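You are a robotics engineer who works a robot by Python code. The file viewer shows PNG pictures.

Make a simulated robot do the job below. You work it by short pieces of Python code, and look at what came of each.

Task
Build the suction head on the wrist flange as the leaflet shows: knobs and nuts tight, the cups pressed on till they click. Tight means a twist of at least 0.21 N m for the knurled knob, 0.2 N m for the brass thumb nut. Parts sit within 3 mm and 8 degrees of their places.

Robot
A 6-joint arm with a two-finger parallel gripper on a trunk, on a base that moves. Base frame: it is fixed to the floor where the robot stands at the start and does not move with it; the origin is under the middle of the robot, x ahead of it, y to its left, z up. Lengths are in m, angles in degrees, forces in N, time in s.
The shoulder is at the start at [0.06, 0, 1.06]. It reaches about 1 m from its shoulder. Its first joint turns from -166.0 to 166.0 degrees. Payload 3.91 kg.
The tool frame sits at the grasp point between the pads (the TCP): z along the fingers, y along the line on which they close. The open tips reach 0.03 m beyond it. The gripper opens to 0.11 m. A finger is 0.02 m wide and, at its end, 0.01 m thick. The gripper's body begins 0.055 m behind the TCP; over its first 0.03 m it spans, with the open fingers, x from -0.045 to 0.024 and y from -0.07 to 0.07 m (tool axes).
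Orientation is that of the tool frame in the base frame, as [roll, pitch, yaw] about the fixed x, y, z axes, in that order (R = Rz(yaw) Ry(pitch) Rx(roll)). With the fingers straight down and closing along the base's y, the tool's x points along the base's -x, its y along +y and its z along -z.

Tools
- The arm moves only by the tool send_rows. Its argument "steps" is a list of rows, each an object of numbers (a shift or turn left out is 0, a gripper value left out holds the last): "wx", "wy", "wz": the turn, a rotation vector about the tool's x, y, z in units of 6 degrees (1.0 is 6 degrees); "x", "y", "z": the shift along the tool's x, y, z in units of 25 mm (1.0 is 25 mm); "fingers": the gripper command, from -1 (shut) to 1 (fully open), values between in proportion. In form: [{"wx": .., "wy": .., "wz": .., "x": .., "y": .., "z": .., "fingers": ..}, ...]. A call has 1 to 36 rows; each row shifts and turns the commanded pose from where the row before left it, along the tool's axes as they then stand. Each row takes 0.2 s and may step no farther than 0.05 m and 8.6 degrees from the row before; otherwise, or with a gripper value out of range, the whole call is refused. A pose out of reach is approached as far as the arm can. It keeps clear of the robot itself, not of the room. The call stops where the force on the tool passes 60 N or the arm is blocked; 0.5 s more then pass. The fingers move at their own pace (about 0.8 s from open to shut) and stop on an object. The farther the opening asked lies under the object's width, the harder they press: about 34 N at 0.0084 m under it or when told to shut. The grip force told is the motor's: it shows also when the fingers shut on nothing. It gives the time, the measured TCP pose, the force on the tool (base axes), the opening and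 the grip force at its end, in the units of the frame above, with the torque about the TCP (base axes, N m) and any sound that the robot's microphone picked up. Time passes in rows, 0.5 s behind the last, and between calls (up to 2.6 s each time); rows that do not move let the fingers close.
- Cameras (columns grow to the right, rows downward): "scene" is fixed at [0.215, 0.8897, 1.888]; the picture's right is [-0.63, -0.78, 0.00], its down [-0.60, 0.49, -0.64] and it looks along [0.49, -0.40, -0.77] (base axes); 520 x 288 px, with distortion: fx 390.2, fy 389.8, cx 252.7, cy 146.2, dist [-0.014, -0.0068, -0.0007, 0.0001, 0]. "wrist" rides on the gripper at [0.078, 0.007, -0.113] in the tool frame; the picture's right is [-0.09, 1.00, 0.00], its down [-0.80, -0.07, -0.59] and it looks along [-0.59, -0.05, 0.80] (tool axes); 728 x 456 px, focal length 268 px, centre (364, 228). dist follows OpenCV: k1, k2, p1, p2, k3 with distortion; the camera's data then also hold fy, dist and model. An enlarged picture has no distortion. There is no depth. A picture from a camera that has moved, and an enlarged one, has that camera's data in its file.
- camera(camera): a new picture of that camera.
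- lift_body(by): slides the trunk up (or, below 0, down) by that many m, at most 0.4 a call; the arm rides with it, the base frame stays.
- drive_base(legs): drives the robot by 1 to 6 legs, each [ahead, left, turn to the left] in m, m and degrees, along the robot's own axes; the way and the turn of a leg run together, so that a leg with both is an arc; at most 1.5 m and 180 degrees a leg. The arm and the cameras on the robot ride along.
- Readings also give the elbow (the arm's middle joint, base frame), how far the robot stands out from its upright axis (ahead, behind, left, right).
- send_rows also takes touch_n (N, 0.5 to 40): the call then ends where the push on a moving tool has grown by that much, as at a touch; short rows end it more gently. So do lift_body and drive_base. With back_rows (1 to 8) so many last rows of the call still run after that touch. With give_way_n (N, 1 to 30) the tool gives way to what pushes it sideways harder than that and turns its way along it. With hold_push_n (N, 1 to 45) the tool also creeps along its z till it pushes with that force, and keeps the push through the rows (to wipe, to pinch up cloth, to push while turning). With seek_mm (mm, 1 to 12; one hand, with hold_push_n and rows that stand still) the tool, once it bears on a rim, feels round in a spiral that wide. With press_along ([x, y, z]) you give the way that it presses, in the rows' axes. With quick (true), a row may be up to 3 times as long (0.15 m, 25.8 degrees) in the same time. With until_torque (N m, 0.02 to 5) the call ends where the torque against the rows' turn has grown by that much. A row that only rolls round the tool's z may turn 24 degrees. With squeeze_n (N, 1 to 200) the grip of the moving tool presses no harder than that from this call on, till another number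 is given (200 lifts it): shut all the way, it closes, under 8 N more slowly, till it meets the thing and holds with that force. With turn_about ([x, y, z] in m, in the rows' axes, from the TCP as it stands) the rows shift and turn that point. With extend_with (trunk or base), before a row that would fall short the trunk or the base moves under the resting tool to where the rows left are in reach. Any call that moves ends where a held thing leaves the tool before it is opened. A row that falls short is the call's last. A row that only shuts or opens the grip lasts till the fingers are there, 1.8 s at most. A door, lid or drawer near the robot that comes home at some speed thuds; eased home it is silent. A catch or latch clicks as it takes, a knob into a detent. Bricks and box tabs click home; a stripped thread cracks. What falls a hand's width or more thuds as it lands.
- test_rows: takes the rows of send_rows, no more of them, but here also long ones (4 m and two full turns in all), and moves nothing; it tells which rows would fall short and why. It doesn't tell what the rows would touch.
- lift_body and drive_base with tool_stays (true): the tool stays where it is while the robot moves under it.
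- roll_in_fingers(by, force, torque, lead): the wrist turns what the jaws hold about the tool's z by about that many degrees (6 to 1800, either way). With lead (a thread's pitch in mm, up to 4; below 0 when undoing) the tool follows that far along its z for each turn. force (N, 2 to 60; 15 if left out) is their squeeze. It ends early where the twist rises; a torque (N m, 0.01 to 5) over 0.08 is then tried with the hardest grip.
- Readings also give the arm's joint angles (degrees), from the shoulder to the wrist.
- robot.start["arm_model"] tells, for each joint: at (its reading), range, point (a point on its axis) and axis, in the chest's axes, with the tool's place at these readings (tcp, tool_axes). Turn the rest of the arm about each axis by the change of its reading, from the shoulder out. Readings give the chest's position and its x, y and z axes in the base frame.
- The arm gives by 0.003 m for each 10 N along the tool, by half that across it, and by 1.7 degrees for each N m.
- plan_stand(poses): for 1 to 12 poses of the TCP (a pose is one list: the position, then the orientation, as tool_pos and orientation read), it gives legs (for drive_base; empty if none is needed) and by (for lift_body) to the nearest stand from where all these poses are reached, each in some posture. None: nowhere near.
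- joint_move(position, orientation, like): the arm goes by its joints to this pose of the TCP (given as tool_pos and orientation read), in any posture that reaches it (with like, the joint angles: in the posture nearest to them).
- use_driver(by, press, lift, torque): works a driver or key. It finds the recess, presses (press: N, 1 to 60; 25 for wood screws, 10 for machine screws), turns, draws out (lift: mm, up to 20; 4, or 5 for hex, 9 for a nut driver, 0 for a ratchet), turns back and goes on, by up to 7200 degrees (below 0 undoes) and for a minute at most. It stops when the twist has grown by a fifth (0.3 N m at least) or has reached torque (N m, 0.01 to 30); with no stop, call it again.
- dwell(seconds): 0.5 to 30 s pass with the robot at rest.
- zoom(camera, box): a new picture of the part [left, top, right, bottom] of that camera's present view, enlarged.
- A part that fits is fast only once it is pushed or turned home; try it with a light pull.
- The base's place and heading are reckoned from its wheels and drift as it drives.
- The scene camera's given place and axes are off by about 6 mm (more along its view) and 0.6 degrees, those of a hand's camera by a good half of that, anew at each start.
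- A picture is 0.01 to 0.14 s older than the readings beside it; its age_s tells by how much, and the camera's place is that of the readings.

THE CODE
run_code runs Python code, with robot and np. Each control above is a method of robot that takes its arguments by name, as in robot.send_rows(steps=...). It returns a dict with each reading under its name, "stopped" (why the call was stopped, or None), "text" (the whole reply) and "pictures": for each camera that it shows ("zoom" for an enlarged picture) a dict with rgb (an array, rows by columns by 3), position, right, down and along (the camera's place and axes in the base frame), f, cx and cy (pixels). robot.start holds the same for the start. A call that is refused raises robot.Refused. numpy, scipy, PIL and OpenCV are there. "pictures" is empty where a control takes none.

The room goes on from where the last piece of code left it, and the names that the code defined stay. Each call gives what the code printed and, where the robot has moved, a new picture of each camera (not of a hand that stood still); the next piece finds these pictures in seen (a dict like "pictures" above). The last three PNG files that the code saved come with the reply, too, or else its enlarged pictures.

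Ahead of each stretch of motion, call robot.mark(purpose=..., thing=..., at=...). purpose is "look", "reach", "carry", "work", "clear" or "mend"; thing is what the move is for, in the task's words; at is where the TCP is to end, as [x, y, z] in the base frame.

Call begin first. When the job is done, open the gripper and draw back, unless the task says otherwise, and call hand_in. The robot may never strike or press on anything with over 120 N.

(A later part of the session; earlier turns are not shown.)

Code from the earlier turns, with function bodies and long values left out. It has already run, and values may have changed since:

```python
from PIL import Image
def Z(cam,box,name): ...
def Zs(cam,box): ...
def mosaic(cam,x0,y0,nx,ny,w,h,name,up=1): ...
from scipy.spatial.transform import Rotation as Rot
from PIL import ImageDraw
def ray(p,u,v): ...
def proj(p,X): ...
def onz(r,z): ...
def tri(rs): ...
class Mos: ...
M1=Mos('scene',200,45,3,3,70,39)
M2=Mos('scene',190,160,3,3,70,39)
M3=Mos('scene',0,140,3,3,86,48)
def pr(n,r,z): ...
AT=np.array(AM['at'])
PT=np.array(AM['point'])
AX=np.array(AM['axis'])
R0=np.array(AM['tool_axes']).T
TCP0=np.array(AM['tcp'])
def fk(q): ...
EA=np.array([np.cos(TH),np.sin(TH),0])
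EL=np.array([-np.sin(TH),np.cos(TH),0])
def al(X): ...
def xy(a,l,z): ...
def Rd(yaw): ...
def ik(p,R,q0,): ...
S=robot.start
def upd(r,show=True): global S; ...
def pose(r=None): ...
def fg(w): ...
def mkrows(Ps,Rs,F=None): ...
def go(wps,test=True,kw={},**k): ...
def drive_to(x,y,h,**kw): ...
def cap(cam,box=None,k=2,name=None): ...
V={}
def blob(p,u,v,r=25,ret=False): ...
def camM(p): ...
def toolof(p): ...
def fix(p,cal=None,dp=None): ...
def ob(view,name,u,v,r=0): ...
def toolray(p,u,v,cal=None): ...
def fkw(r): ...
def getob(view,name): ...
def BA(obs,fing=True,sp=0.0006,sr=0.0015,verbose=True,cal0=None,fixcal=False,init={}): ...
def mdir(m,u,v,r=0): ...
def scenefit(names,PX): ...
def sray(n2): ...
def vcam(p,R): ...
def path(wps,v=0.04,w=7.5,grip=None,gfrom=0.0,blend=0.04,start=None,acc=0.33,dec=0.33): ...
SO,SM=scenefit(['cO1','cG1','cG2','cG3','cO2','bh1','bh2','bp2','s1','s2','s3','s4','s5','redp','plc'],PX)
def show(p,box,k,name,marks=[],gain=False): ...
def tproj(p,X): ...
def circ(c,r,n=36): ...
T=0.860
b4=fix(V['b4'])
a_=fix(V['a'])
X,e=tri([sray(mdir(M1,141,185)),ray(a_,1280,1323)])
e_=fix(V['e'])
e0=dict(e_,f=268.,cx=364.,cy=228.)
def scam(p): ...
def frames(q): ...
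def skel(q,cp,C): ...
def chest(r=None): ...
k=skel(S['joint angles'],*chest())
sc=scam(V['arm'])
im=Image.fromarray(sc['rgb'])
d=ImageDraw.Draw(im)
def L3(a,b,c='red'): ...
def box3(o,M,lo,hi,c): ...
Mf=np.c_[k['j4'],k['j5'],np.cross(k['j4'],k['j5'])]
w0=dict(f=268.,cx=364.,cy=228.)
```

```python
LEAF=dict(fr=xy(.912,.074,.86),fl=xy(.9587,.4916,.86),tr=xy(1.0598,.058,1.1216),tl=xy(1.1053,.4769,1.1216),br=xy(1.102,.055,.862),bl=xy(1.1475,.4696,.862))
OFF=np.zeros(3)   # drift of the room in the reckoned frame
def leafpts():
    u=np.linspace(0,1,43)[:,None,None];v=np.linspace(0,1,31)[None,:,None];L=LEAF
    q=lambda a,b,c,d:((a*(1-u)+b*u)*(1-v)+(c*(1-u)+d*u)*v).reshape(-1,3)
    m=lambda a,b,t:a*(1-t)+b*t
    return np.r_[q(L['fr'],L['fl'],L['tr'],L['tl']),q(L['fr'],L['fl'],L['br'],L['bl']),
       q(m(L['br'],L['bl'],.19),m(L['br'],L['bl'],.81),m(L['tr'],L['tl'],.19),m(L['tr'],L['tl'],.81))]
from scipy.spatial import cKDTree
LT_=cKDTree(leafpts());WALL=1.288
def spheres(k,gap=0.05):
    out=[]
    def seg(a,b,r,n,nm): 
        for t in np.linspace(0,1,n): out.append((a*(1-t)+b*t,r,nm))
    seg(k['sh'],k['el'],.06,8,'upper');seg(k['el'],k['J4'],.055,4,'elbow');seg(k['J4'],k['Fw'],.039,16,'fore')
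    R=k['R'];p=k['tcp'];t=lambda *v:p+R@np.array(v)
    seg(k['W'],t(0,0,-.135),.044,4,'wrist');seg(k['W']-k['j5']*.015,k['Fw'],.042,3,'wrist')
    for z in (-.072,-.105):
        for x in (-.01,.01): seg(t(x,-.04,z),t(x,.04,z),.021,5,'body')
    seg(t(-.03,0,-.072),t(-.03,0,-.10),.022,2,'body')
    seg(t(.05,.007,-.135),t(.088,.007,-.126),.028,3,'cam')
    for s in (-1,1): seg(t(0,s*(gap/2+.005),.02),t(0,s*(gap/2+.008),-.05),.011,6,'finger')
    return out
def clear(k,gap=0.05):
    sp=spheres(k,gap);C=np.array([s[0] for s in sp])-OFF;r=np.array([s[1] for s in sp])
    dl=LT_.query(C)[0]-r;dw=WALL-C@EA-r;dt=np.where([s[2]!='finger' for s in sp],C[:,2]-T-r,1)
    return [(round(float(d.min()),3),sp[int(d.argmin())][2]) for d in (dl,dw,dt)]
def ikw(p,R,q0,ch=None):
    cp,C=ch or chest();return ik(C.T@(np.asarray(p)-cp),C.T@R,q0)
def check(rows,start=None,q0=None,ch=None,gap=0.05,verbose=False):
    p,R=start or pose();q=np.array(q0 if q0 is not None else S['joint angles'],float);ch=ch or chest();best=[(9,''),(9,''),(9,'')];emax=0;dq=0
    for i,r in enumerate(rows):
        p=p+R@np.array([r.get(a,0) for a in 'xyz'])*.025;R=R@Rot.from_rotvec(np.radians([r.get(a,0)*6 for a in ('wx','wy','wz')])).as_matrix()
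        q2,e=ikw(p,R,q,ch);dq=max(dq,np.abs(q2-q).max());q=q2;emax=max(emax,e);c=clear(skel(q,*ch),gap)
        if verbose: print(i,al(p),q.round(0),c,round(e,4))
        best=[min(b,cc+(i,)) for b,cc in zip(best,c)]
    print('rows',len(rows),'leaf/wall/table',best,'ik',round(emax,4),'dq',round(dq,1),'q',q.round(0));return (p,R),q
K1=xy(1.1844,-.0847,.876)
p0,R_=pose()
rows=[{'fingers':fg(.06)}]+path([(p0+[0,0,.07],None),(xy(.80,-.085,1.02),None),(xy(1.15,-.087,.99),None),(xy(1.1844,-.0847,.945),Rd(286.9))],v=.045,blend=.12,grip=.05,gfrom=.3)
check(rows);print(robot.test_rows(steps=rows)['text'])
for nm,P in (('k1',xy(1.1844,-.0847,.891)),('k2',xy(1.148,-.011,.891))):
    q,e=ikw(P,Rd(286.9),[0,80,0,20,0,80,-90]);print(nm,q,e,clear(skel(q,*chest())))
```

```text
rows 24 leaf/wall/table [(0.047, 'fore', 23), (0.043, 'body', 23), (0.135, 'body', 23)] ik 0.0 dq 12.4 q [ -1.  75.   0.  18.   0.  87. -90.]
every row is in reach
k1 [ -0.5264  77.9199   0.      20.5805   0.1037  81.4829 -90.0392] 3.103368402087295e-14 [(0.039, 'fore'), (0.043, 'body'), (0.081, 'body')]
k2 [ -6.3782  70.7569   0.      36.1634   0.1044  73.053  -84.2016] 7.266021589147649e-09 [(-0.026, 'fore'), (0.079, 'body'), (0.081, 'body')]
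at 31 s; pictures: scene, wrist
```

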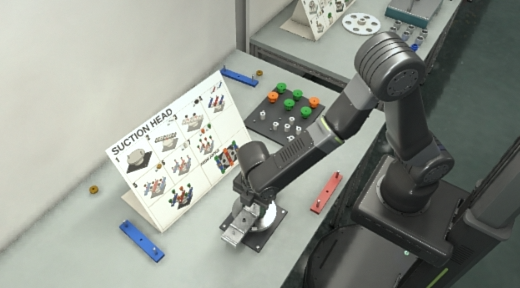

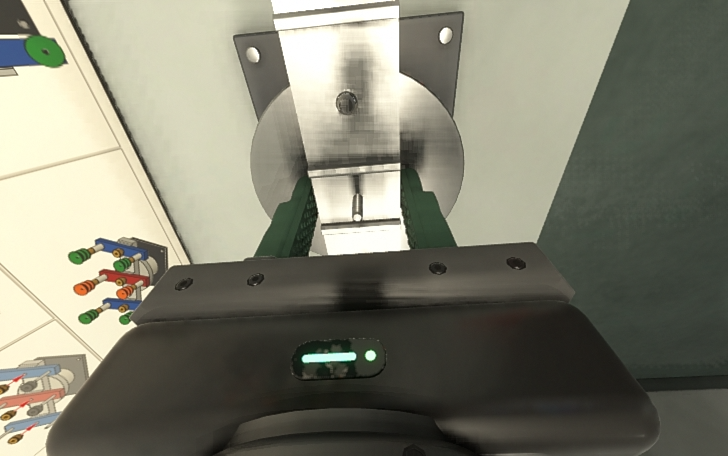

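```python
tp,tR=toolof(V['j']);tp=(tp+pose()[0])/2
FA=tp+tR@np.array([.0497,0,.0105]);FB=tp+tR@np.array([-.0503,0,.0105]);print(al(FA),al(FB))
robot.mark(purpose='clear',thing='beam',at=[float(v) for v in p0+[0,0,.07]])
upd(robot.send_rows(steps=rows[:1]),False)
robot.mark(purpose='reach',thing='knurled knob',at=[float(v) for v in xy(1.1844,-.0847,.892)])
r=upd(robot.send_rows(steps=rows[1:]))
V['k']=cap('wrist',[200,60,520,280],5,'vk.png')
```

```text
[0.7629 0.2588 0.9407] [0.7636 0.3588 0.9405]
t 37.5 stop None pos [1.1563, 0.2644, 0.9456] ori [179.9, 0.1, -73.0] F [0.5, -0.3, -0.1] Tq [0.05, -0.02, 0.01] gap 0.05 0.1 q [-0.6, 74.2, 0.0, 19.5, 0.2, 86.3, -90.0]
  > joints allow a turn about the tool's z of: [260.0, -80.0]
at 38 s; pictures: scene, wrist, vk.png
```

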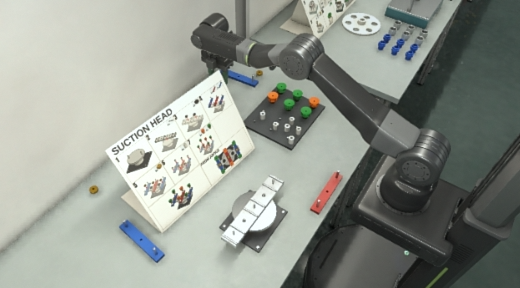

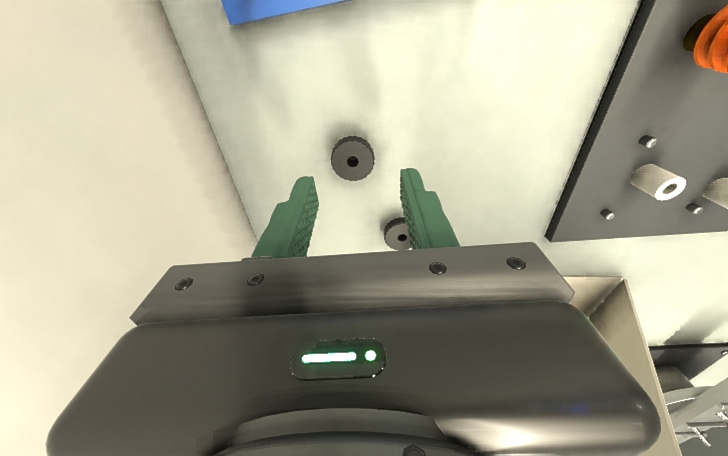

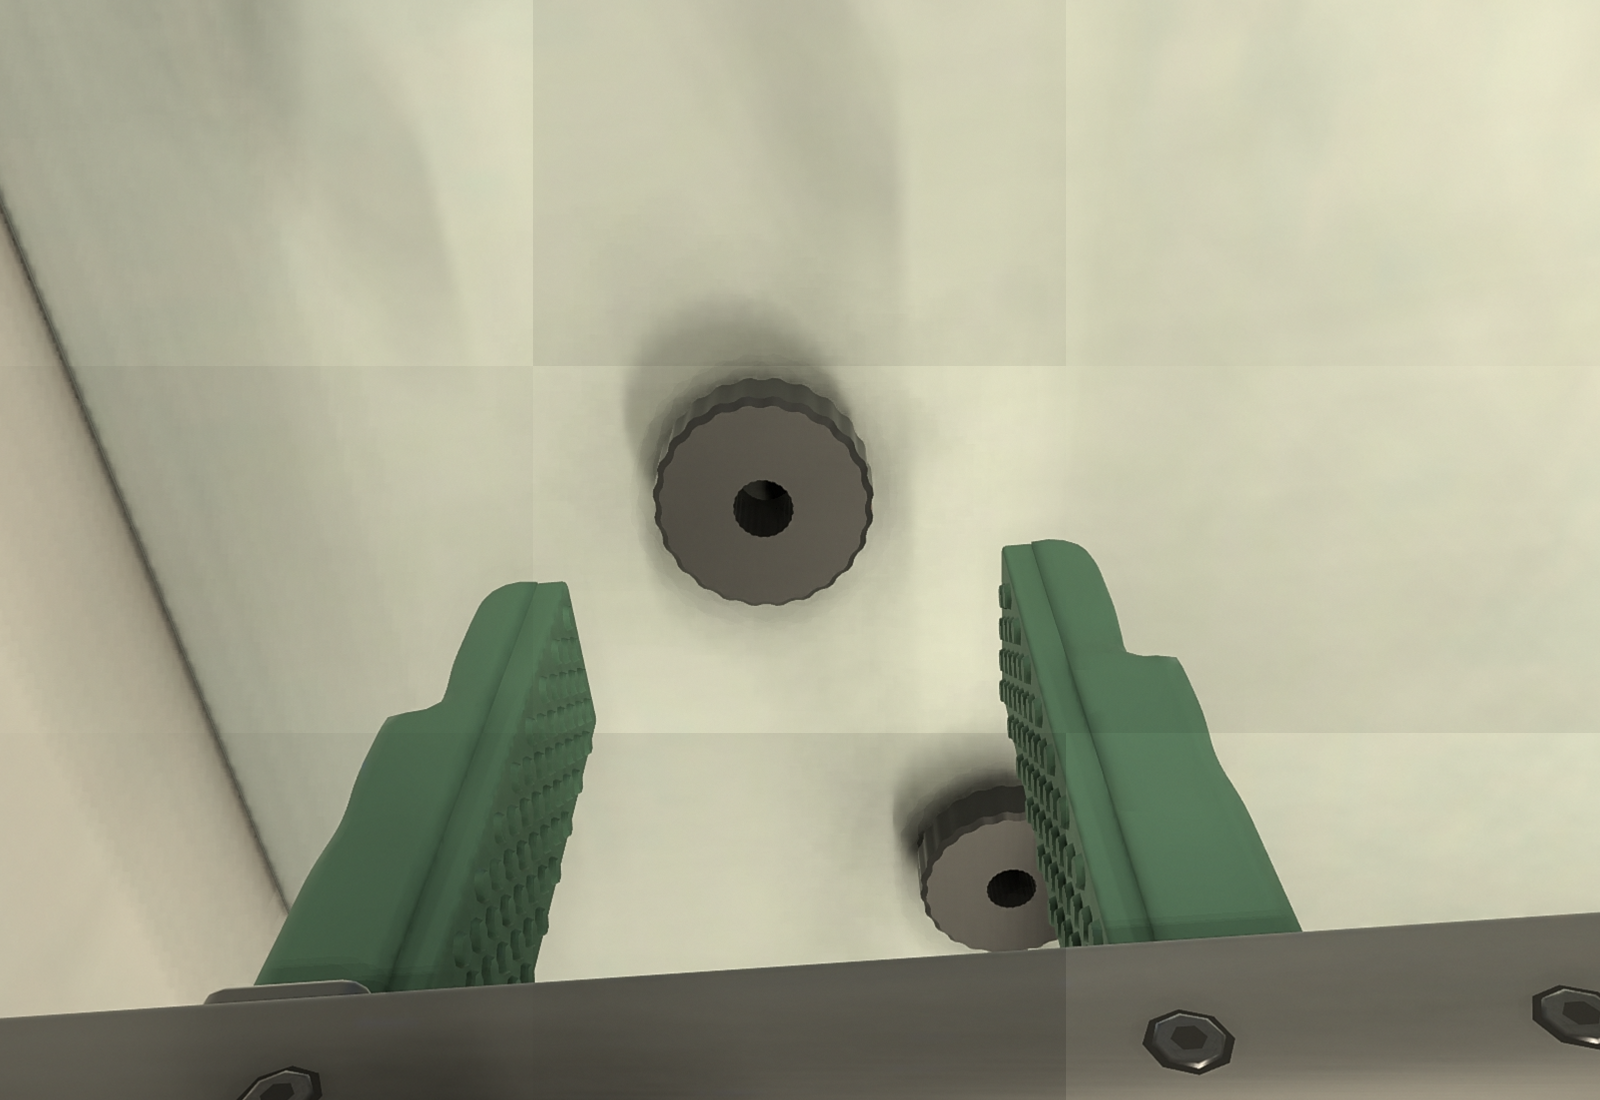

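```python
ob('k','k1',763,508);ob('b4','k1',347,778);ob('k','k2',1011,888);ob('b4','k2',540,916)
V['k2']=cap('wrist',[530,100,728,340],5,'s.png')
k_=fix(V['k']);b4=fix(V['b4'])
for n in ('k1','k2'):
    X,e=tri([ray(k_,*getob('k',n)),ray(b4,*getob('b4',n))]);print(n,al(X),e)
for z in (.874,.876,.878):
    c=onz(ray(k_,763,508),z);print(z,al(c),np.linalg.norm(onz(ray(k_,653,500),z-.001)-onz(ray(k_,873,495),z-.001)),np.linalg.norm(onz(ray(k_,733,508),z)-onz(ray(k_,794,508),z)))
print('wall',al(onz(ray(k_,0,205),T)),al(onz(ray(k_,285,905),T)))
print(al(toolof(V['k'])[0]),al(pose()[0]))
```

```text
k1 [ 1.1877 -0.0838  0.8732] [0.0003, 0.0003]
k2 [ 1.1515 -0.0091  0.8729] [0.0001, 0.0001]
0.874 [ 1.1877 -0.0845  0.874 ] 0.03200947079014881 0.008863869328538741
0.876 [ 1.1875 -0.0853  0.876 ] 0.03166530797198479 0.008768050723205304
0.878 [ 1.1874 -0.0861  0.878 ] 0.031321145153821 0.008672232117871879
wall [ 1.2876 -0.1309  0.86  ] [ 1.2887 -0.0069  0.86  ]
[ 1.1833 -0.0849  0.9455] [ 1.1832 -0.0832  0.9456]
at 38 s; pictures: s.png
```

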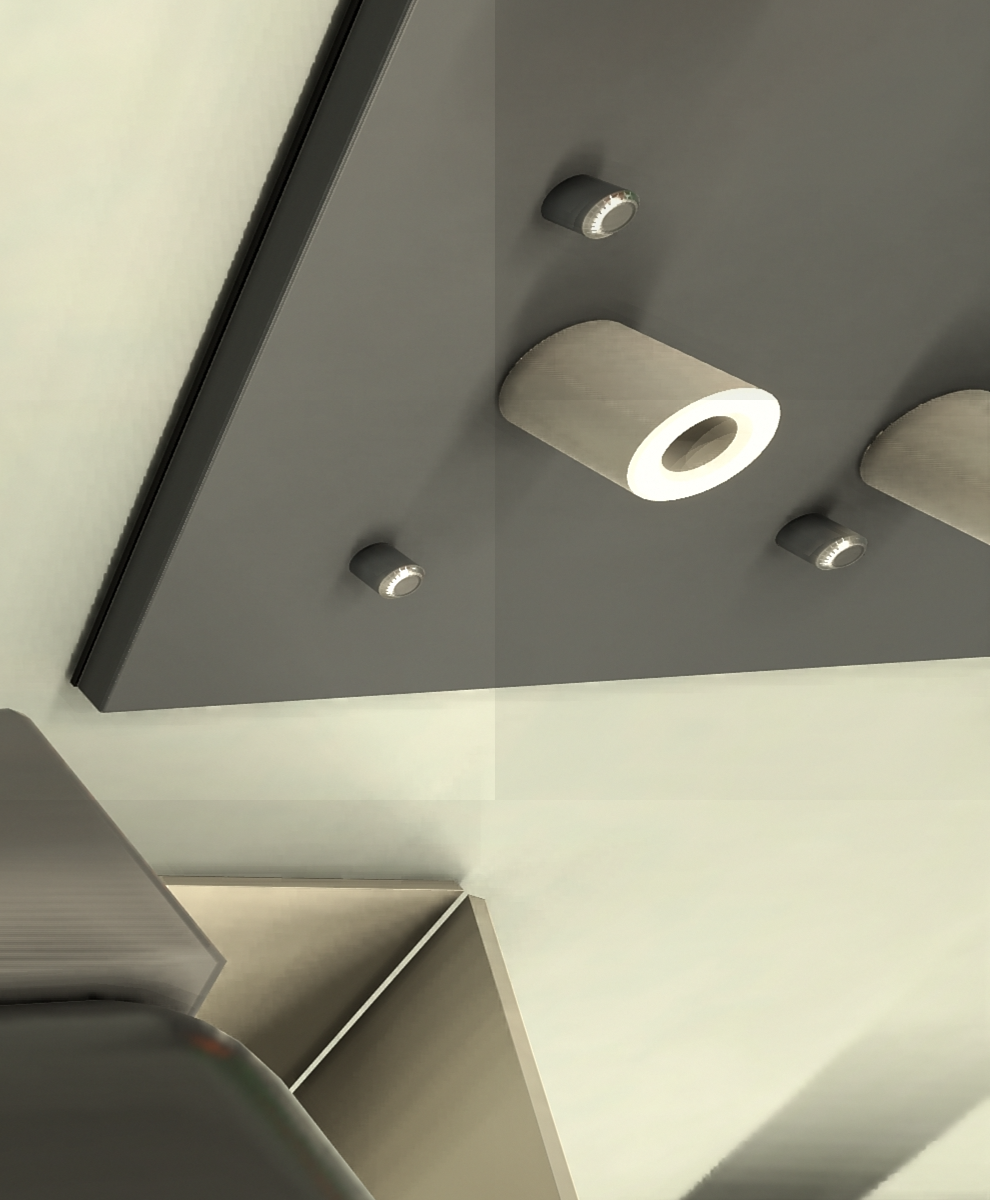

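```python
def rel(view,X):
    "target for the TCP, free of the noise in the pose reading"
    return pose()[0]+(np.asarray(X)-toolof(V[view])[0])
K1=onz(ray(k_,763,508),.8735);K2=onz(ray(k_,1011,888),.8735)
tg=rel('k',[K1[0],K1[1],.8938])
rows=path([(tg+[0,0,.02],None),(tg,None)],v=.02,grip=.044,blend=.01,dec=.2)+[{'fingers':-1}]
r=upd(robot.send_rows(steps=rows))
V['l']=cap('wrist',[290,130,430,260],6,'s.png')
```

```text
t 40.1 stop None pos [1.1615, 0.266, 0.8927] ori [179.7, 0.2, -73.1] F [0.4, 0.1, -0.1] Tq [-0.01, -0.01, -0.03] gap 0.03 34.1 q [-0.7, 78.4, 0.0, 18.9, 0.2, 82.8, -90.0]
  > joints allow a turn about the tool's z of: [260.0, -80.0]
at 40 s; pictures: scene, wrist, s.png
```

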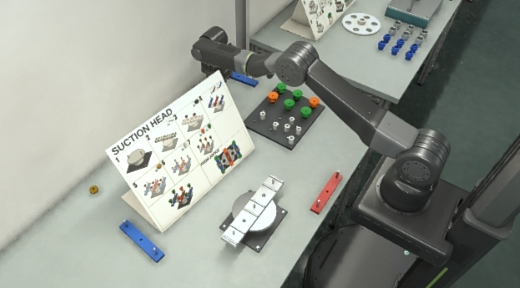

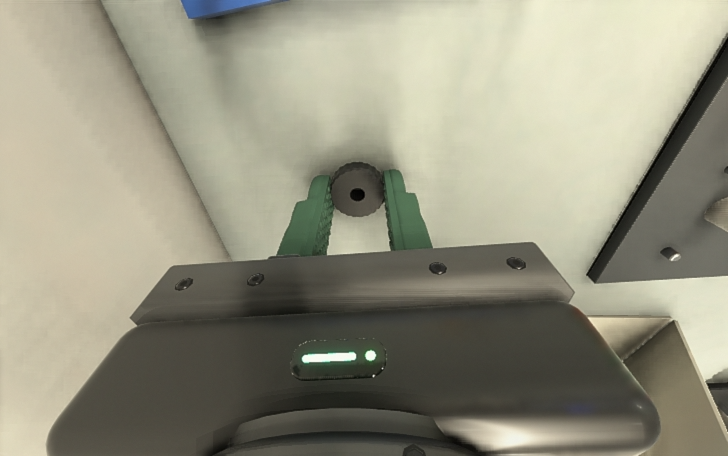

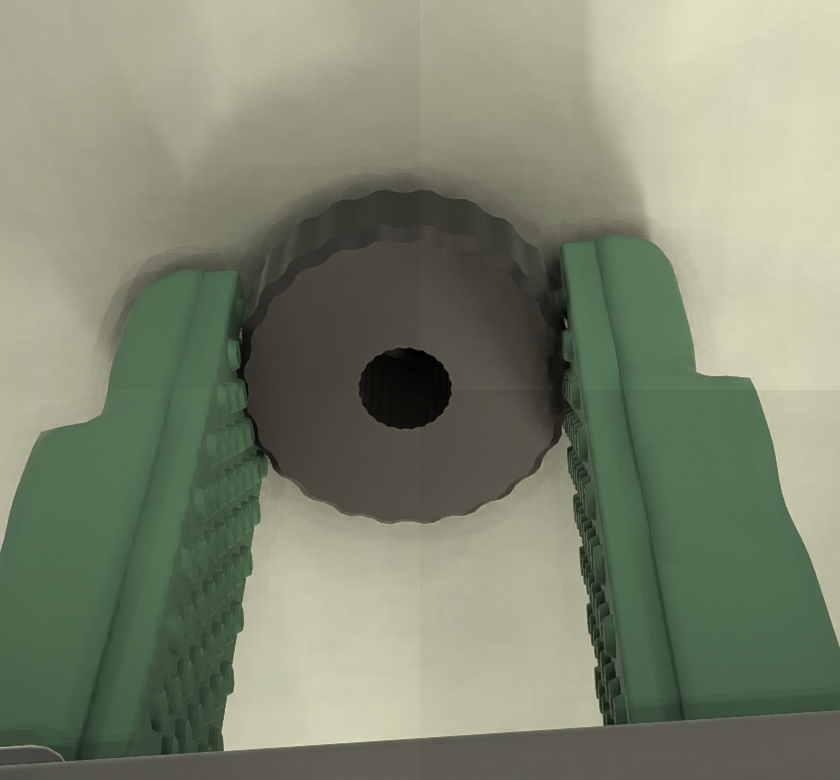

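```python
print(al(toolof(V['l'])[0]),[onz(toolray(V['l'],405,388),z) for z in (.019,.02,.021)])
p0,R_=pose()
robot.mark(purpose='carry',thing='knurled knob',at=[float(v) for v in FA+[0,0,.034]])
rows=path([(xy(1.175,-.086,.96),None),(xy(.80,-.085,1.02),None),(FA+[0,0,.085]-.03*EL,None),(FA+[0,0,.070],None)],v=.045,blend=.12,acc=.25,dec=.25)
check(rows,gap=.03)
r=upd(robot.send_rows(steps=rows))
V['m']=cap('wrist',[270,0,450,260],6,'s.png')
```

```text
[ 1.1879 -0.0837  0.892 ] [array([0.0017, 0.    , 0.019 ]), array([ 0.0011, -0.    ,  0.02  ]), array([ 0.0006, -0.0001,  0.021 ])]
rows 22 leaf/wall/table [(0.038, 'fore', 0), (0.039, 'body', 0), (0.09, 'body', 0)] ik 0.0 dq 13.2 q [-49.  29.   0.  96.   0.  56. -42.]
t 45.7 stop None pos [0.657, 0.469, 1.0077] ori [179.9, 0.0, -73.0] F [-0.3, -0.4, -0.1] Tq [0.0, 0.0, -0.01] gap 0.03 34.1 q [-48.3, 29.2, 0.0, 95.5, 0.1, 55.3, -42.4]
  > joints allow a turn about the tool's z of: [210.0, -130.0]
at 46 s; pictures: scene, wrist, s.png
```

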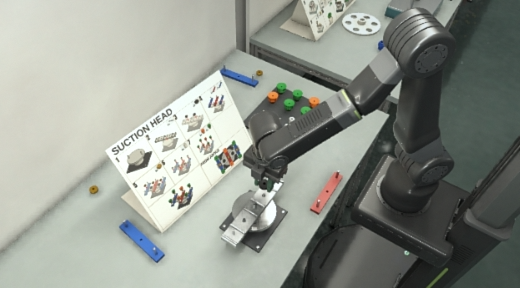

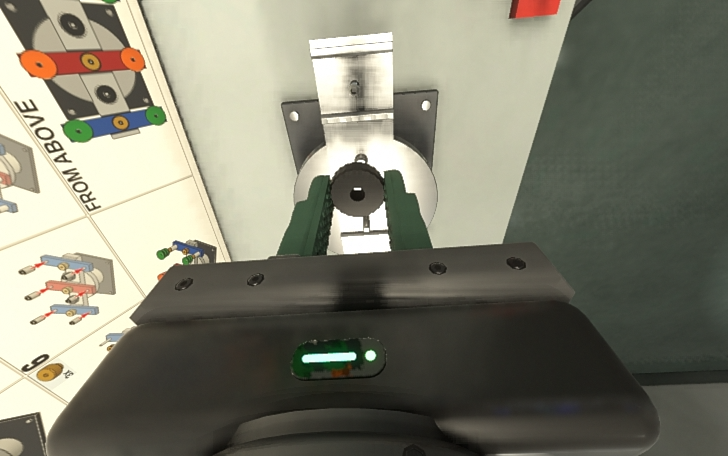

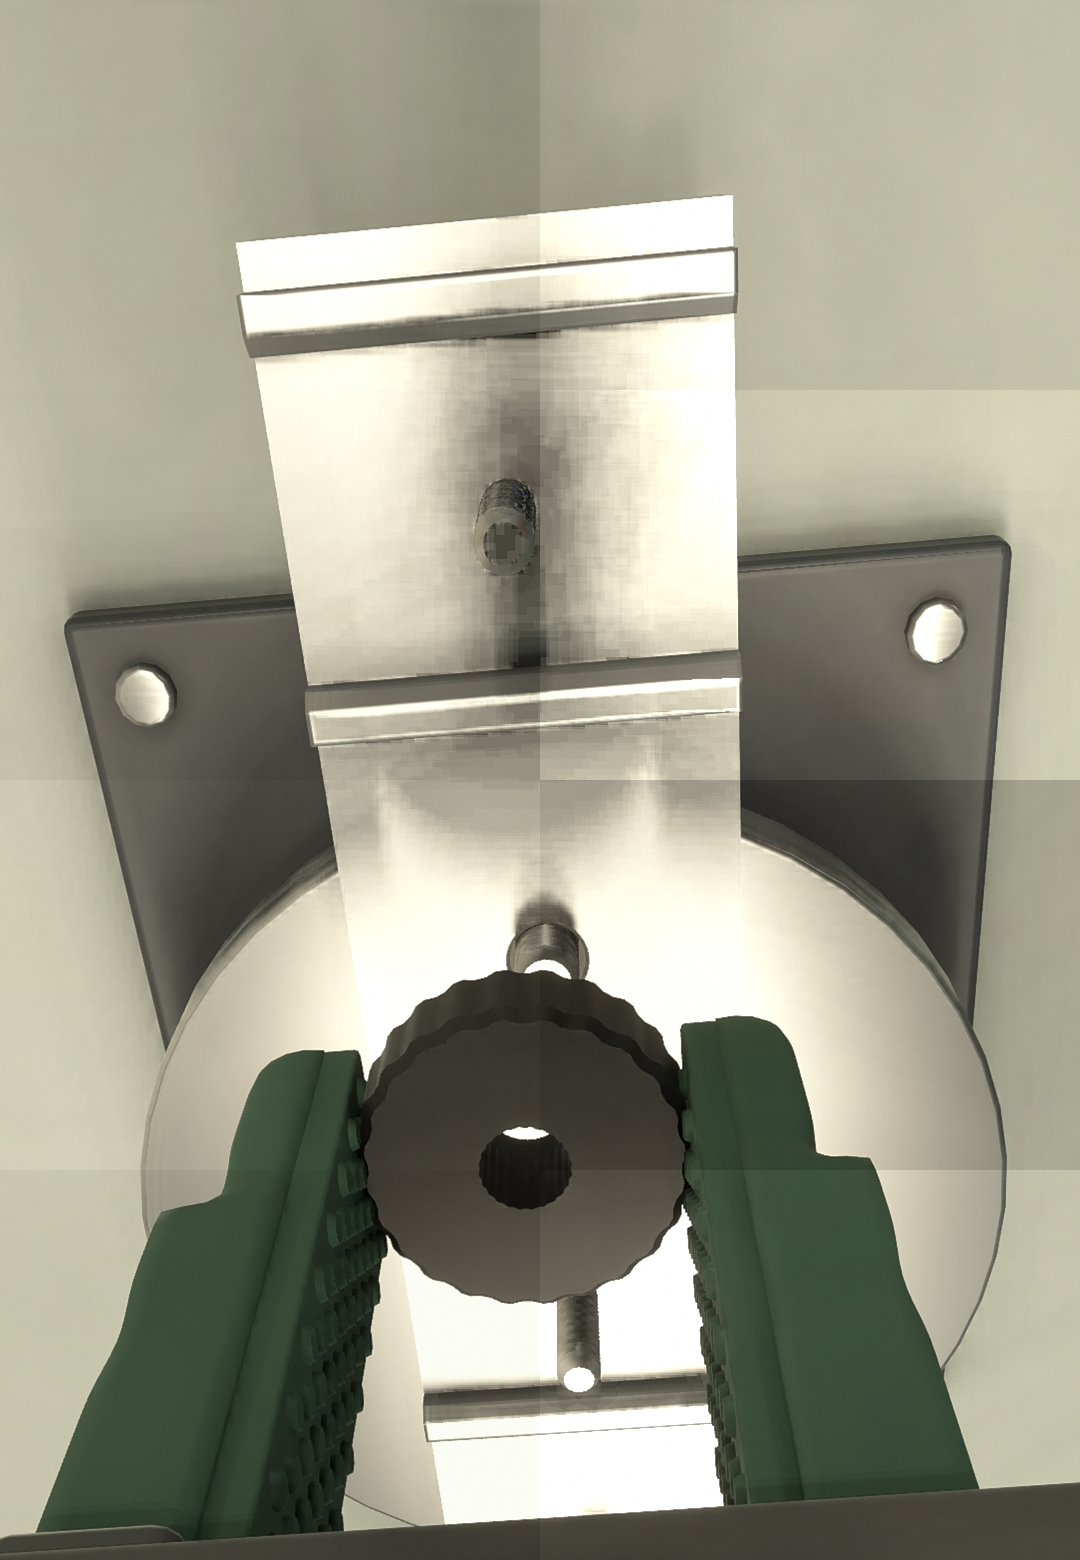

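```python
m=fix(V['m']);tp,tR=toolof(V['m']);print(al(tp),Rot.from_matrix(tR).as_euler('xyz',degrees=True))
for z in (.951,.953,.955):
    a=onz(ray(m,506,543),z);b=onz(ray(m,579,1379),z);print(z,al(a),al(b),al((a+b)/2),np.linalg.norm(a-b))
for z in (.930,.932,.934): print('hole',z,al(onz(ray(m,548,957),z)),'w',np.linalg.norm(onz(ray(m,237,242),z)-onz(ray(m,733,195),z)),al(onz(ray(m,485,219),z)))
for z in (.936,.938,.94): print('top',z,al(onz(ray(m,547,982),z)))
for z in (.019,.02,.021): print(onz(toolray(V['m'],525,1168),z), onz(toolray(V['m'],525,1127),z), onz(toolray(V['m'],525,1139),z+.013))
for nm,uv,z in [('rib1 outer top',(488,271),.936),('rib1 inner top',(488,312),.936),('rib1 inner base',(490,337),.932),('rib2 base',(522,669),.932),('rib2 top a',(522,694),.936),('rib2 top b',(524,728),.936)]:
    print(nm,al(onz(ray(m,*uv),z)))
show(V['m'],[480,890,620,1010],6,'s.png')
```

```text
[0.7651 0.2581 1.0075] [179.8633   0.2095 -73.1518]
0.951 [0.7626 0.2098 0.951 ] [0.7638 0.3101 0.951 ] [0.7632 0.26   0.951 ] 0.1002953399128063
0.953 [0.7625 0.2095 0.953 ] [0.7637 0.3086 0.953 ] [0.7631 0.259  0.953 ] 0.09911479008605134
0.955 [0.7624 0.2092 0.955 ] [0.7636 0.3071 0.955 ] [0.763  0.2581 0.955 ] 0.09793424025929635
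hole 0.93 [0.7633 0.26   0.93  ] w 0.04814851318330755 [0.7624 0.185  0.93  ]
hole 0.932 [0.7632 0.2592 0.932 ] w 0.04764411033079715 [0.7624 0.185  0.932 ]
hole 0.934 [0.7631 0.2583 0.934 ] w 0.04713970747828653 [0.7623 0.185  0.934 ]
top 0.936 [0.7635 0.2607 0.936 ]
top 0.938 [0.7634 0.2598 0.938 ]
top 0.94 [0.7633 0.259  0.94  ]
[0.0017 0.     0.019 ] [0.006  0.0005 0.019 ] [-0.0022 -0.0006  0.032 ]
[ 0.0011 -0.      0.02  ] [0.0055 0.0004 0.02  ] [-0.0028 -0.0007  0.033 ]
[ 0.0006 -0.0001  0.021 ] [0.0049 0.0003 0.021 ] [-0.0033 -0.0007  0.034 ]
rib1 outer top [0.7624 0.189  0.936 ]
rib1 inner top [0.7628 0.1922 0.936 ]
rib1 inner base [0.763  0.1945 0.932 ]
rib2 base [0.763  0.2256 0.932 ]
rib2 top a [0.7631 0.2273 0.936 ]
rib2 top b [0.7632 0.2308 0.936 ]
at 46 s; pictures: s.png
```

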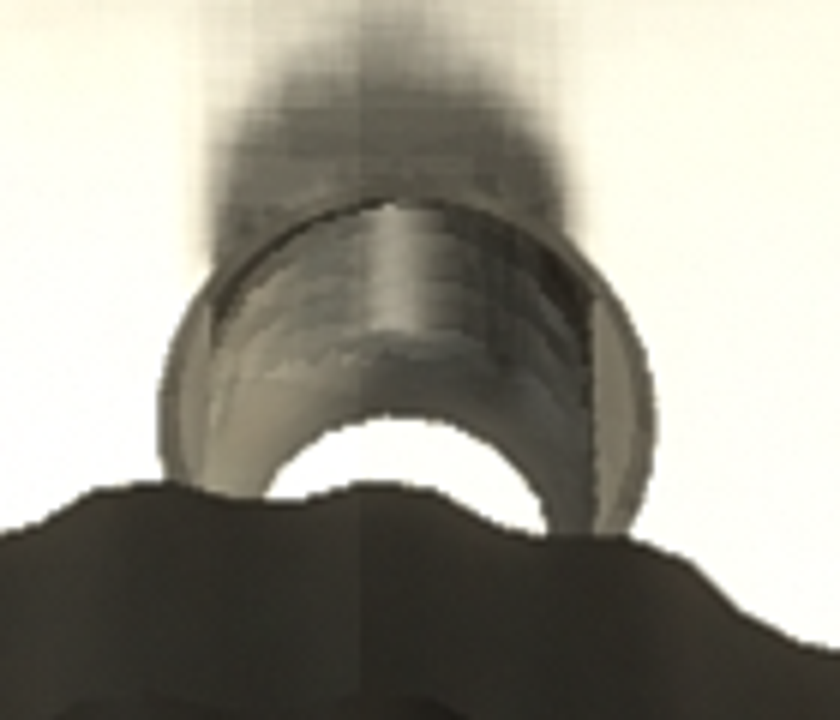

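```python
FA=xy(.7632,.2597,.938)
def aim(view,X,h,R=None):
    "TCP place at which the held point h (tool axes) is at X (as seen in that view)"
    R=pose()[1] if R is None else R
    return rel(view,np.asarray(X)-R@np.array(h))
Rk=Rd(286.9)
tg=aim('m',FA+[0,0,.004],[.0013,0,.033],Rk)
r=go([(tg+[0,0,.012],Rk),(tg,None)],v=.015,blend=.01,test=False)
V['n']=cap('wrist',[290,100,430,260],6)
print(al(toolof(V['n'])[0]))
r=upd(robot.send_rows(steps=[{'z':0.04}]*12,touch_n=4))
V['o']=cap('wrist',[290,100,430,260],6)
Image.fromarray(np.hstack([V['n']['rgb'],V['o']['rgb']])).save('s.png');print(al(toolof(V['o'])[0]))
```

```text
t 47.1 stop None pos [0.6524, 0.4717, 0.9774] ori [179.9, 0.0, -73.0] F [-0.2, 0.7, -0.1] Tq [0.01, 0.03, 0.0] gap 0.03 33.8 q [-49.0, 32.4, 0.0, 97.3, 0.1, 50.3, -41.7]
  > joints allow a turn about the tool's z of: [210.0, -130.0]
[0.7621 0.2611 0.9772]
t 48.5 stop stopped in row 4: the force on the tool changed by as much as was asked; the commanded pose now lies on the row's line, as far along as the tool got pos [0.6513, 0.4703, 0.9744] ori [179.9, 0.0, -73.0] F [0.8, -0.8, -0.1] Tq [0.0, -0.03, -0.04] gap 0.03 34.1 q [-49.0, 32.4, 0.0, 97.5, 0.1, 50.1, -41.7]
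  > joints allow a turn about the tool's z of: [210.0, -130.0]
  > stopped in row 4: the force on the tool changed by as much as was asked; the commanded pose now lies on the row's line, as far along as the tool got
[0.7618 0.2606 0.9756]
at 48 s; pictures: scene, wrist, s.png
```

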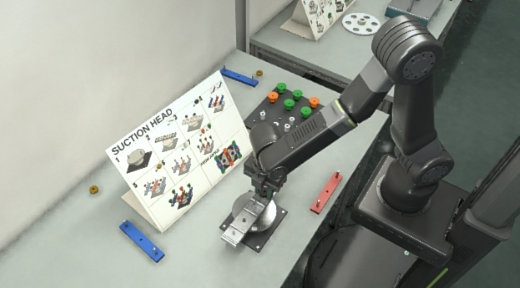

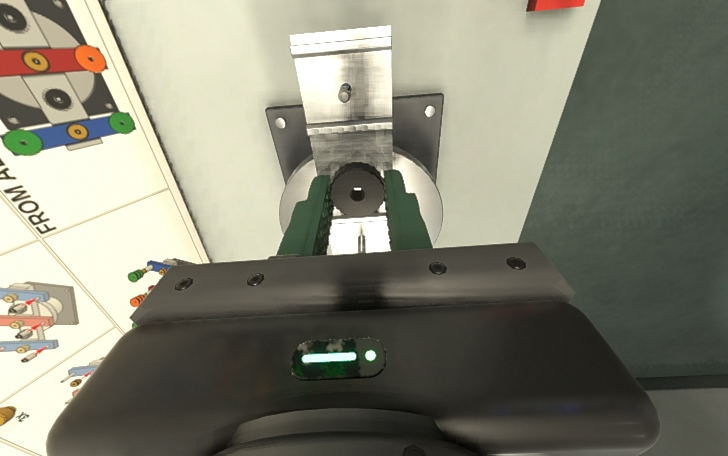

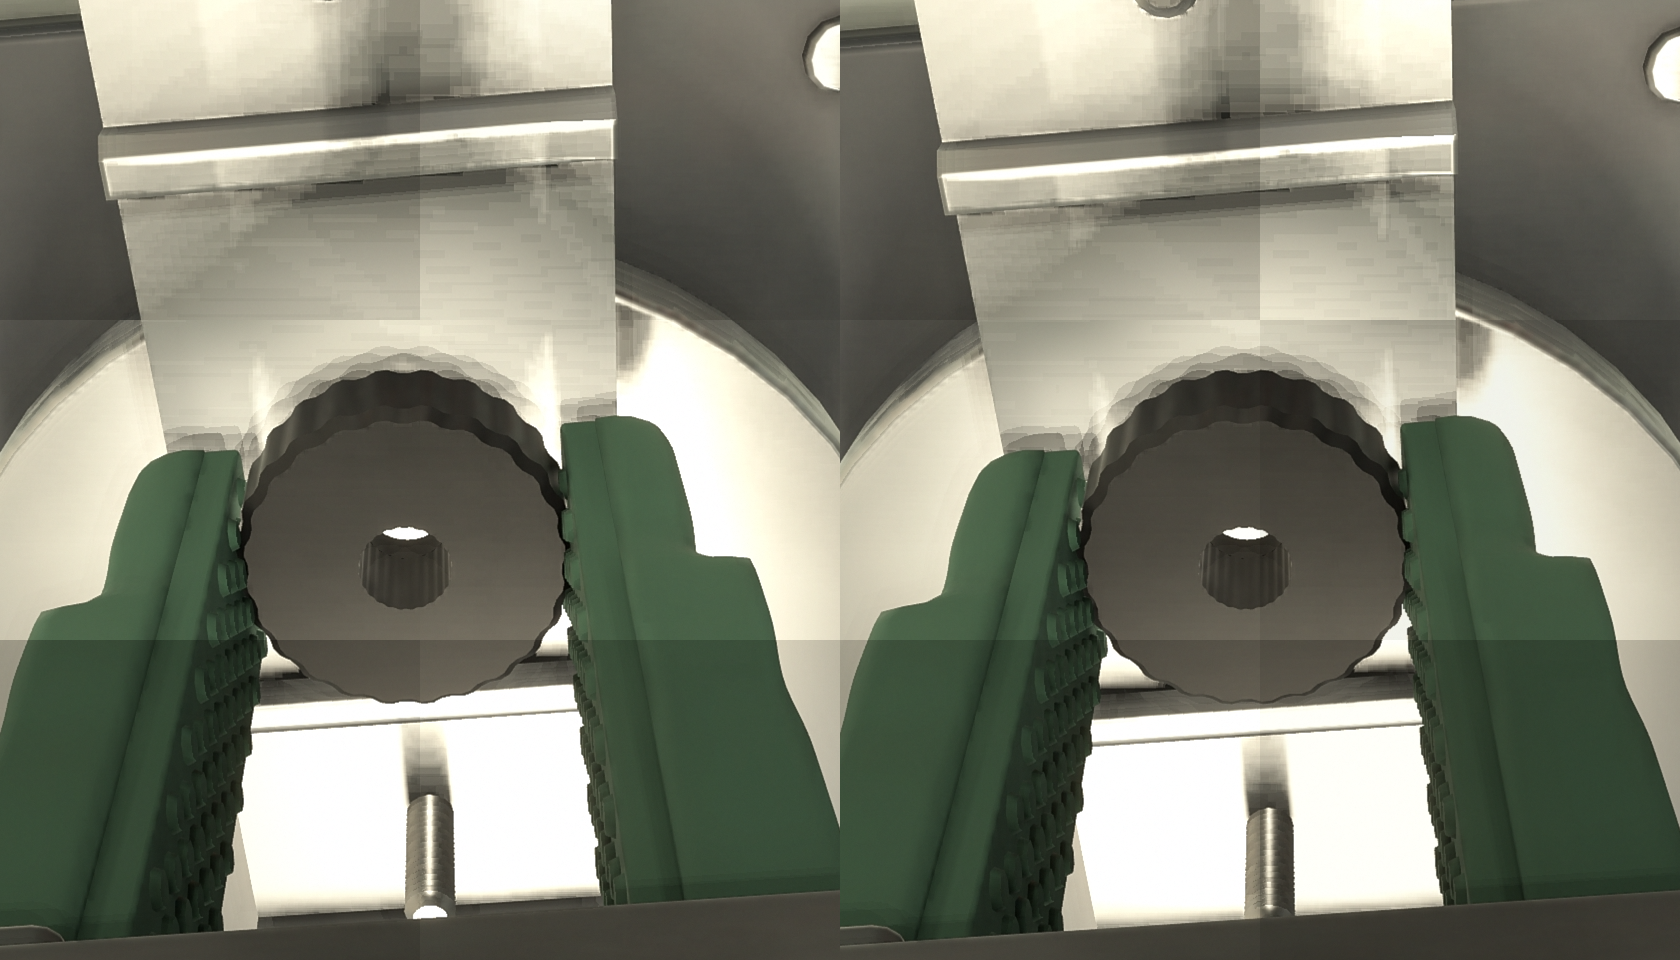

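```python
V['o']=cap('wrist',[260,0,450,260],6,'s.png')
```

```text
at 48 s; pictures: s.png
```

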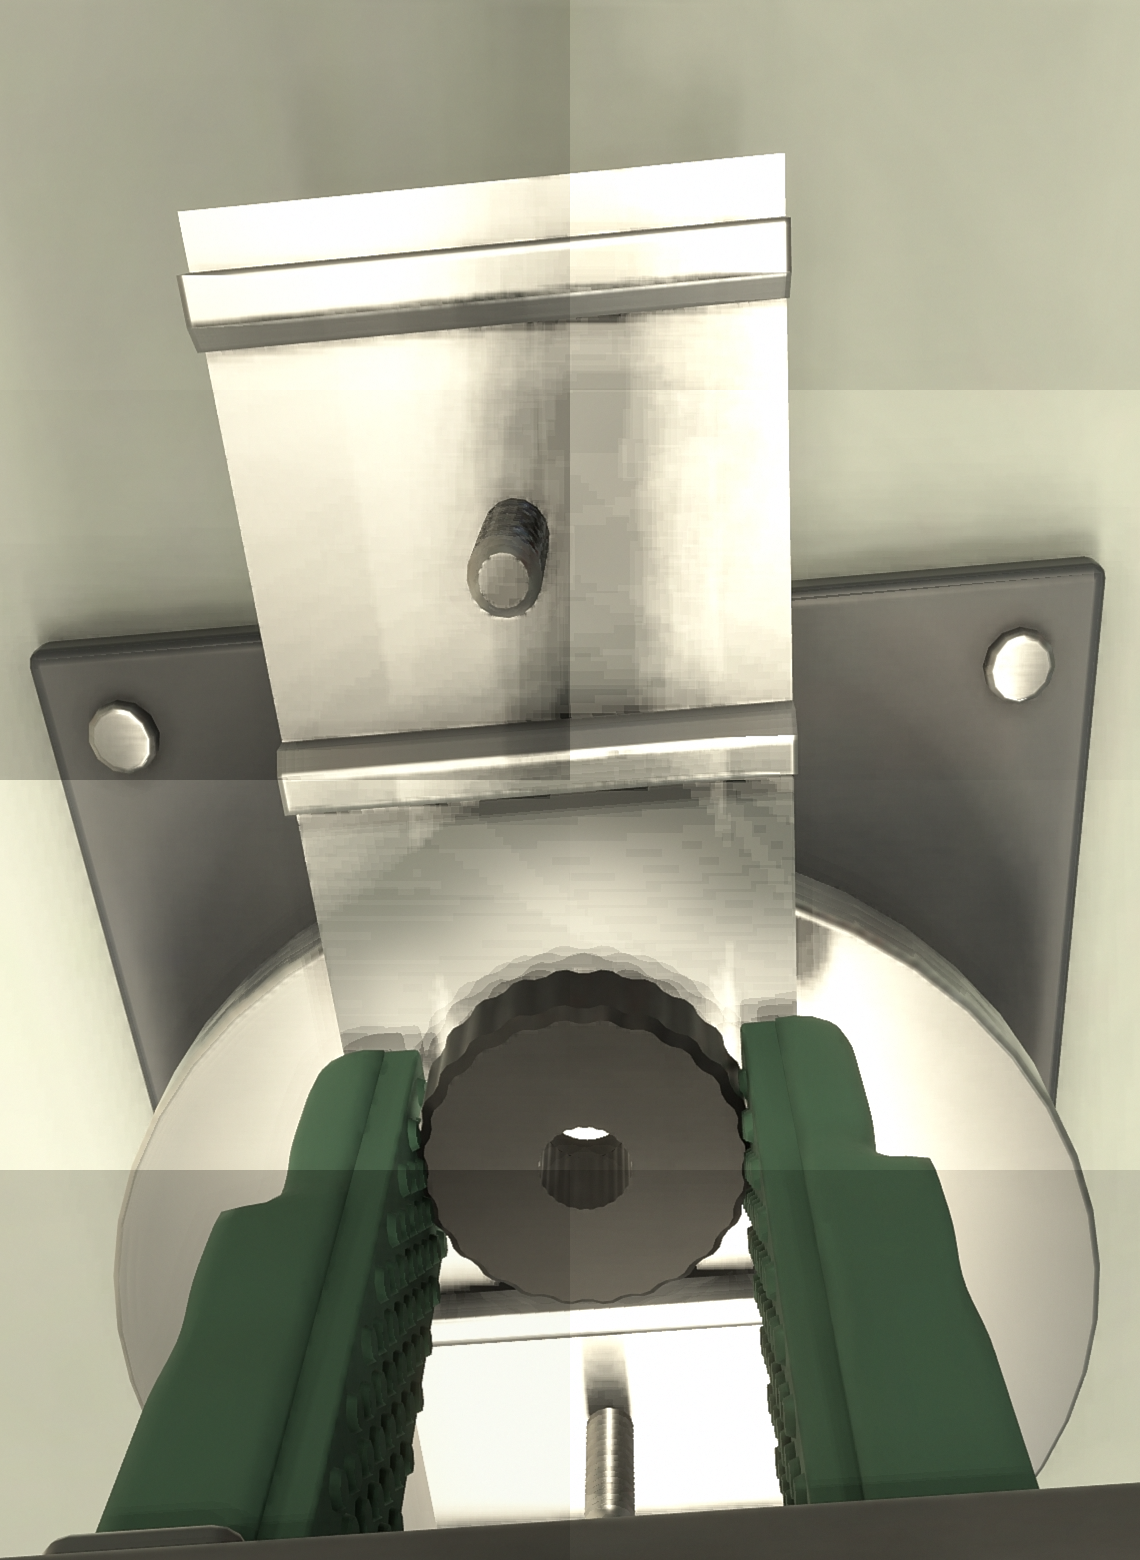

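```python
o=V['o']
for z in (.043,.044,.045,.046):
    a=onz(toolray(o,178,211),z);b=onz(toolray(o,785,153),z);s=onz(toolray(o,503,581),z-.021)
    e1=onz(toolray(o,344,1050),z);e2=onz(toolray(o,797,1010),z)
    print(z,'w',np.linalg.norm(a-b).round(5),'end',(a+b)/2,'stud',s,'mid y at knob',(e1[1]+e2[1])/2,e2[1]-e1[1],'cstud base',onz(toolray(o,609,1426),z))
for v,pts in (('m',[(237,242),(733,195),(506,543),(548,957)]),):
    for z in (.076,.077,.078):
        P=[onz(toolray(V[v],*p),z-(.021 if i==2 else 0)) for i,p in enumerate(pts)];print(z,np.linalg.norm(P[0]-P[1]),(P[0]+P[1])/2,P[2],P[3])
```

```text
0.043 w 0.04792 end [ 0.0766 -0.0012  0.043 ] stud [ 0.0519 -0.0013  0.022 ] mid y at knob -0.0017642451935278892 0.04783465667629377 cstud base [-0.0485 -0.0024  0.043 ]
0.044 w 0.04823 end [ 0.0766 -0.0012  0.044 ] stud [ 0.0517 -0.0014  0.023 ] mid y at knob -0.0018376252416449253 0.04813992027888548 cstud base [-0.0493 -0.0025  0.044 ]
0.045 w 0.04853 end [ 0.0766 -0.0013  0.045 ] stud [ 0.0515 -0.0015  0.024 ] mid y at knob -0.0019110052897619578 0.048445183881477186 cstud base [-0.0501 -0.0026  0.045 ]
0.046 w 0.04884 end [ 0.0767 -0.0014  0.046 ] stud [ 0.0513 -0.0015  0.025 ] mid y at knob -0.001984385337878987 0.0487504474840689 cstud base [-0.0509 -0.0027  0.046 ]
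0.076 0.04784839768966686 [0.0734 0.0023 0.076 ] [0.0487 0.0024 0.055 ] [-0.001   0.0017  0.076 ]
0.077 0.04810063027536678 [0.0734 0.0023 0.077 ] [0.0486 0.0023 0.056 ] [-0.0014  0.0016  0.077 ]
0.078 0.048352862861066714 [0.0734 0.0022 0.078 ] [0.0484 0.0023 0.057 ] [-0.0018  0.0016  0.078 ]
at 48 s; pictures: none, as the robot has not moved
```

```python
r=upd(robot.send_rows(steps=[{'y':-0.0018/.025,'x':0.0003/.025,'z':-0.02},{}]+[{'z':0.03}]*12,touch_n=5))
V['o']=cap('wrist',[260,0,450,260],6,'s.png')
print(al(toolof(V['o'])[0]))
```

```text
t 50.5 stop stopped in row 8: the force on the tool changed by as much as was asked; the commanded pose now lies on the row's line, as far along as the tool got pos [0.6546, 0.472, 0.9741] ori [179.9, 0.0, -73.0] F [0.6, -0.9, -0.1] Tq [-0.02, -0.01, 0.01] gap 0.03 33.5 q [-48.9, 32.6, 0.0, 97.3, 0.1, 50.1, -41.8]
  > joints allow a turn about the tool's z of: [210.0, -130.0]
  > stopped in row 8: the force on the tool changed by as much as was asked; the commanded pose now lies on the row's line, as far along as the tool got
[0.7621 0.2596 0.9745]
at 51 s; pictures: scene, wrist, s.png
```

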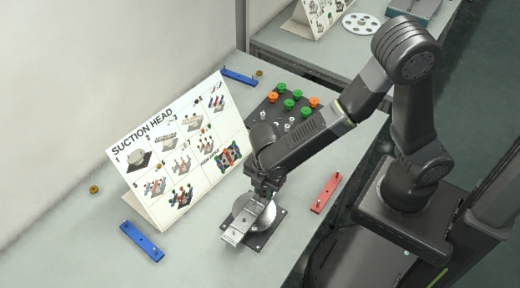

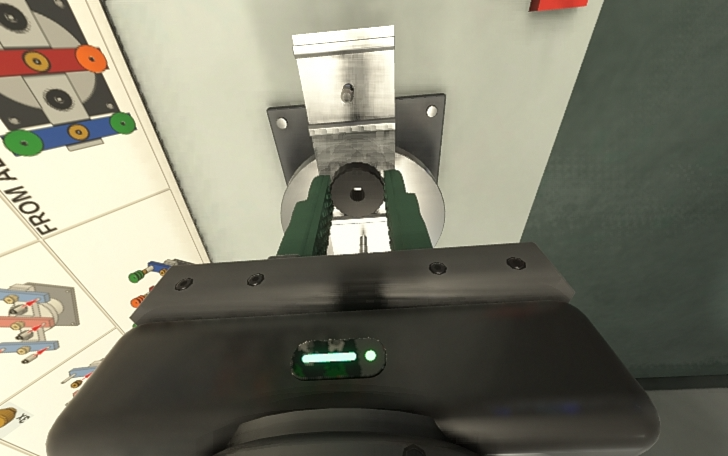

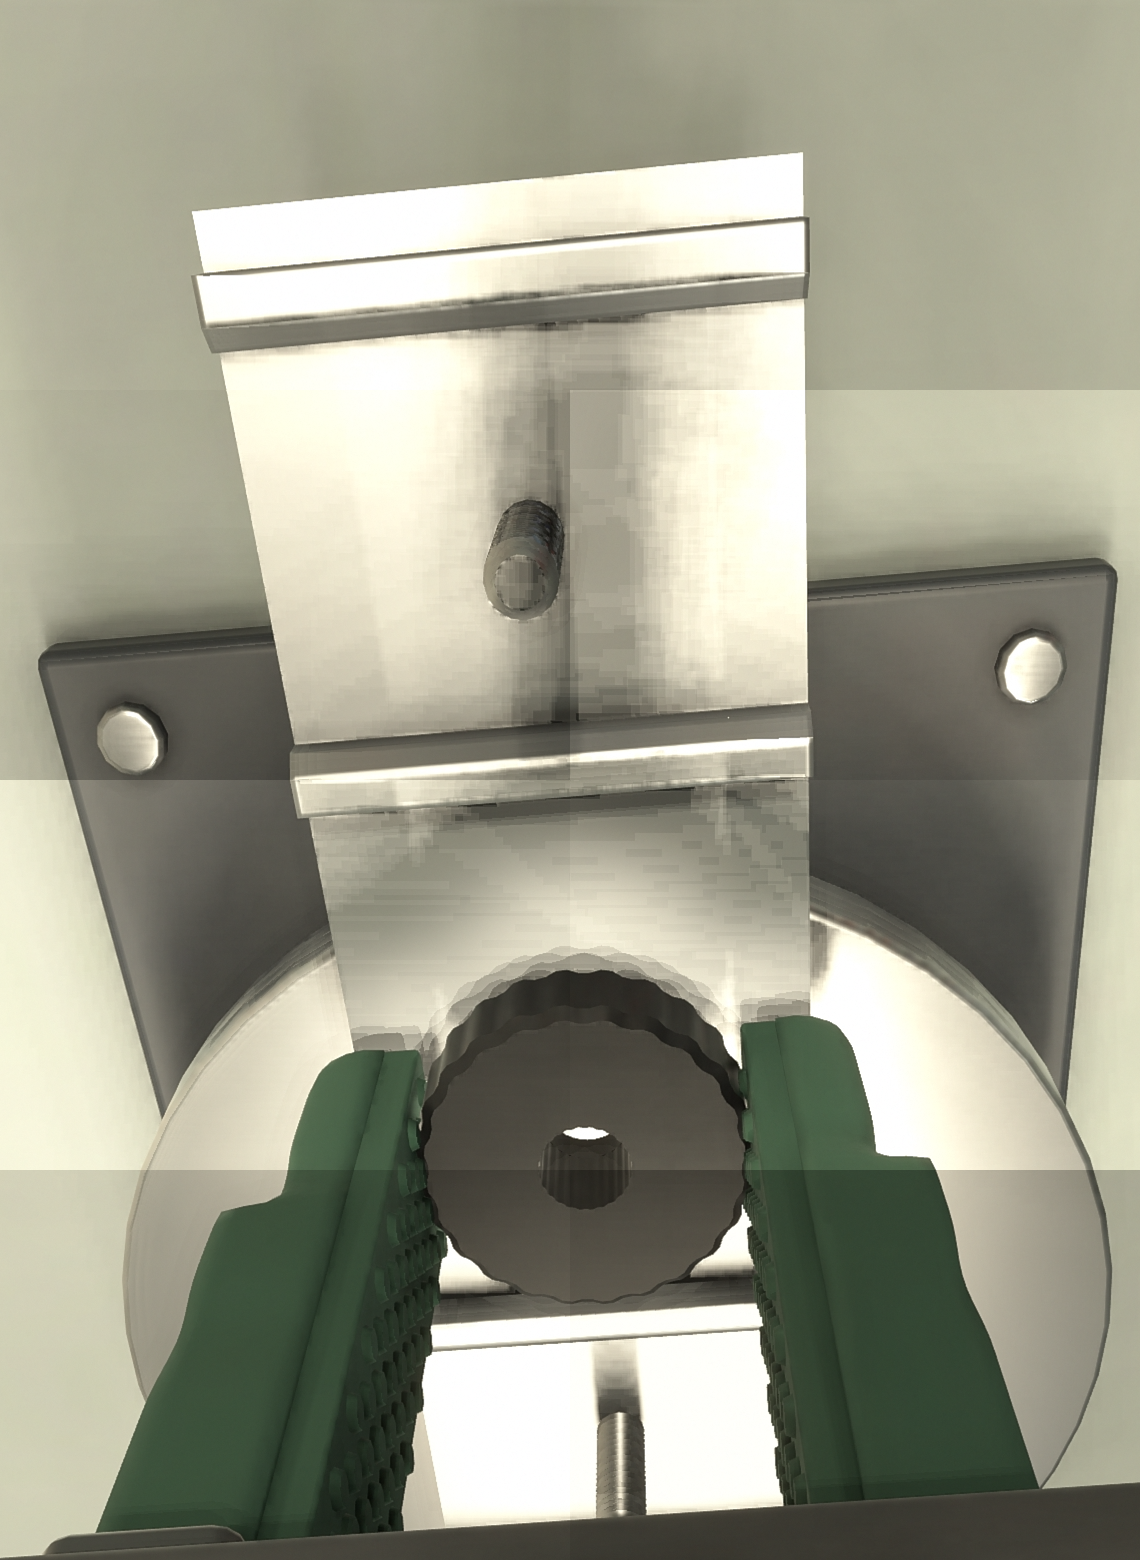

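```python
robot.mark(purpose='work',thing='knurled knob',at=[float(v) for v in FA+[0,0,.026]])
rows=[{'y':-0.0003/.025},{'wz':1.5},{'wz':3}]+[{'wz':3.5}]*7+[{'wz':1}]
r=upd(robot.send_rows(steps=rows,hold_push_n=5,turn_about=[0.0013,0,0.03]))
V['p']=cap('wrist',[200,0,520,260],4,'s.png')
print(al(toolof(V['p'])[0]))
```

```text
t 53.3 stop None pos [0.6558, 0.4665, 0.9696] ori [-179.9, 0.2, 106.8] F [4.0, -4.7, 4.8] Tq [-0.26, -0.08, 0.02] gap 0.03 33.7 q [-48.5, 32.8, 0.0, 97.9, -0.2, 49.4, 138.2]
  > joints allow a turn about the tool's z of: [30.0, -310.0]
[0.7625 0.256  0.9715]
at 53 s; pictures: scene, wrist, s.png
```

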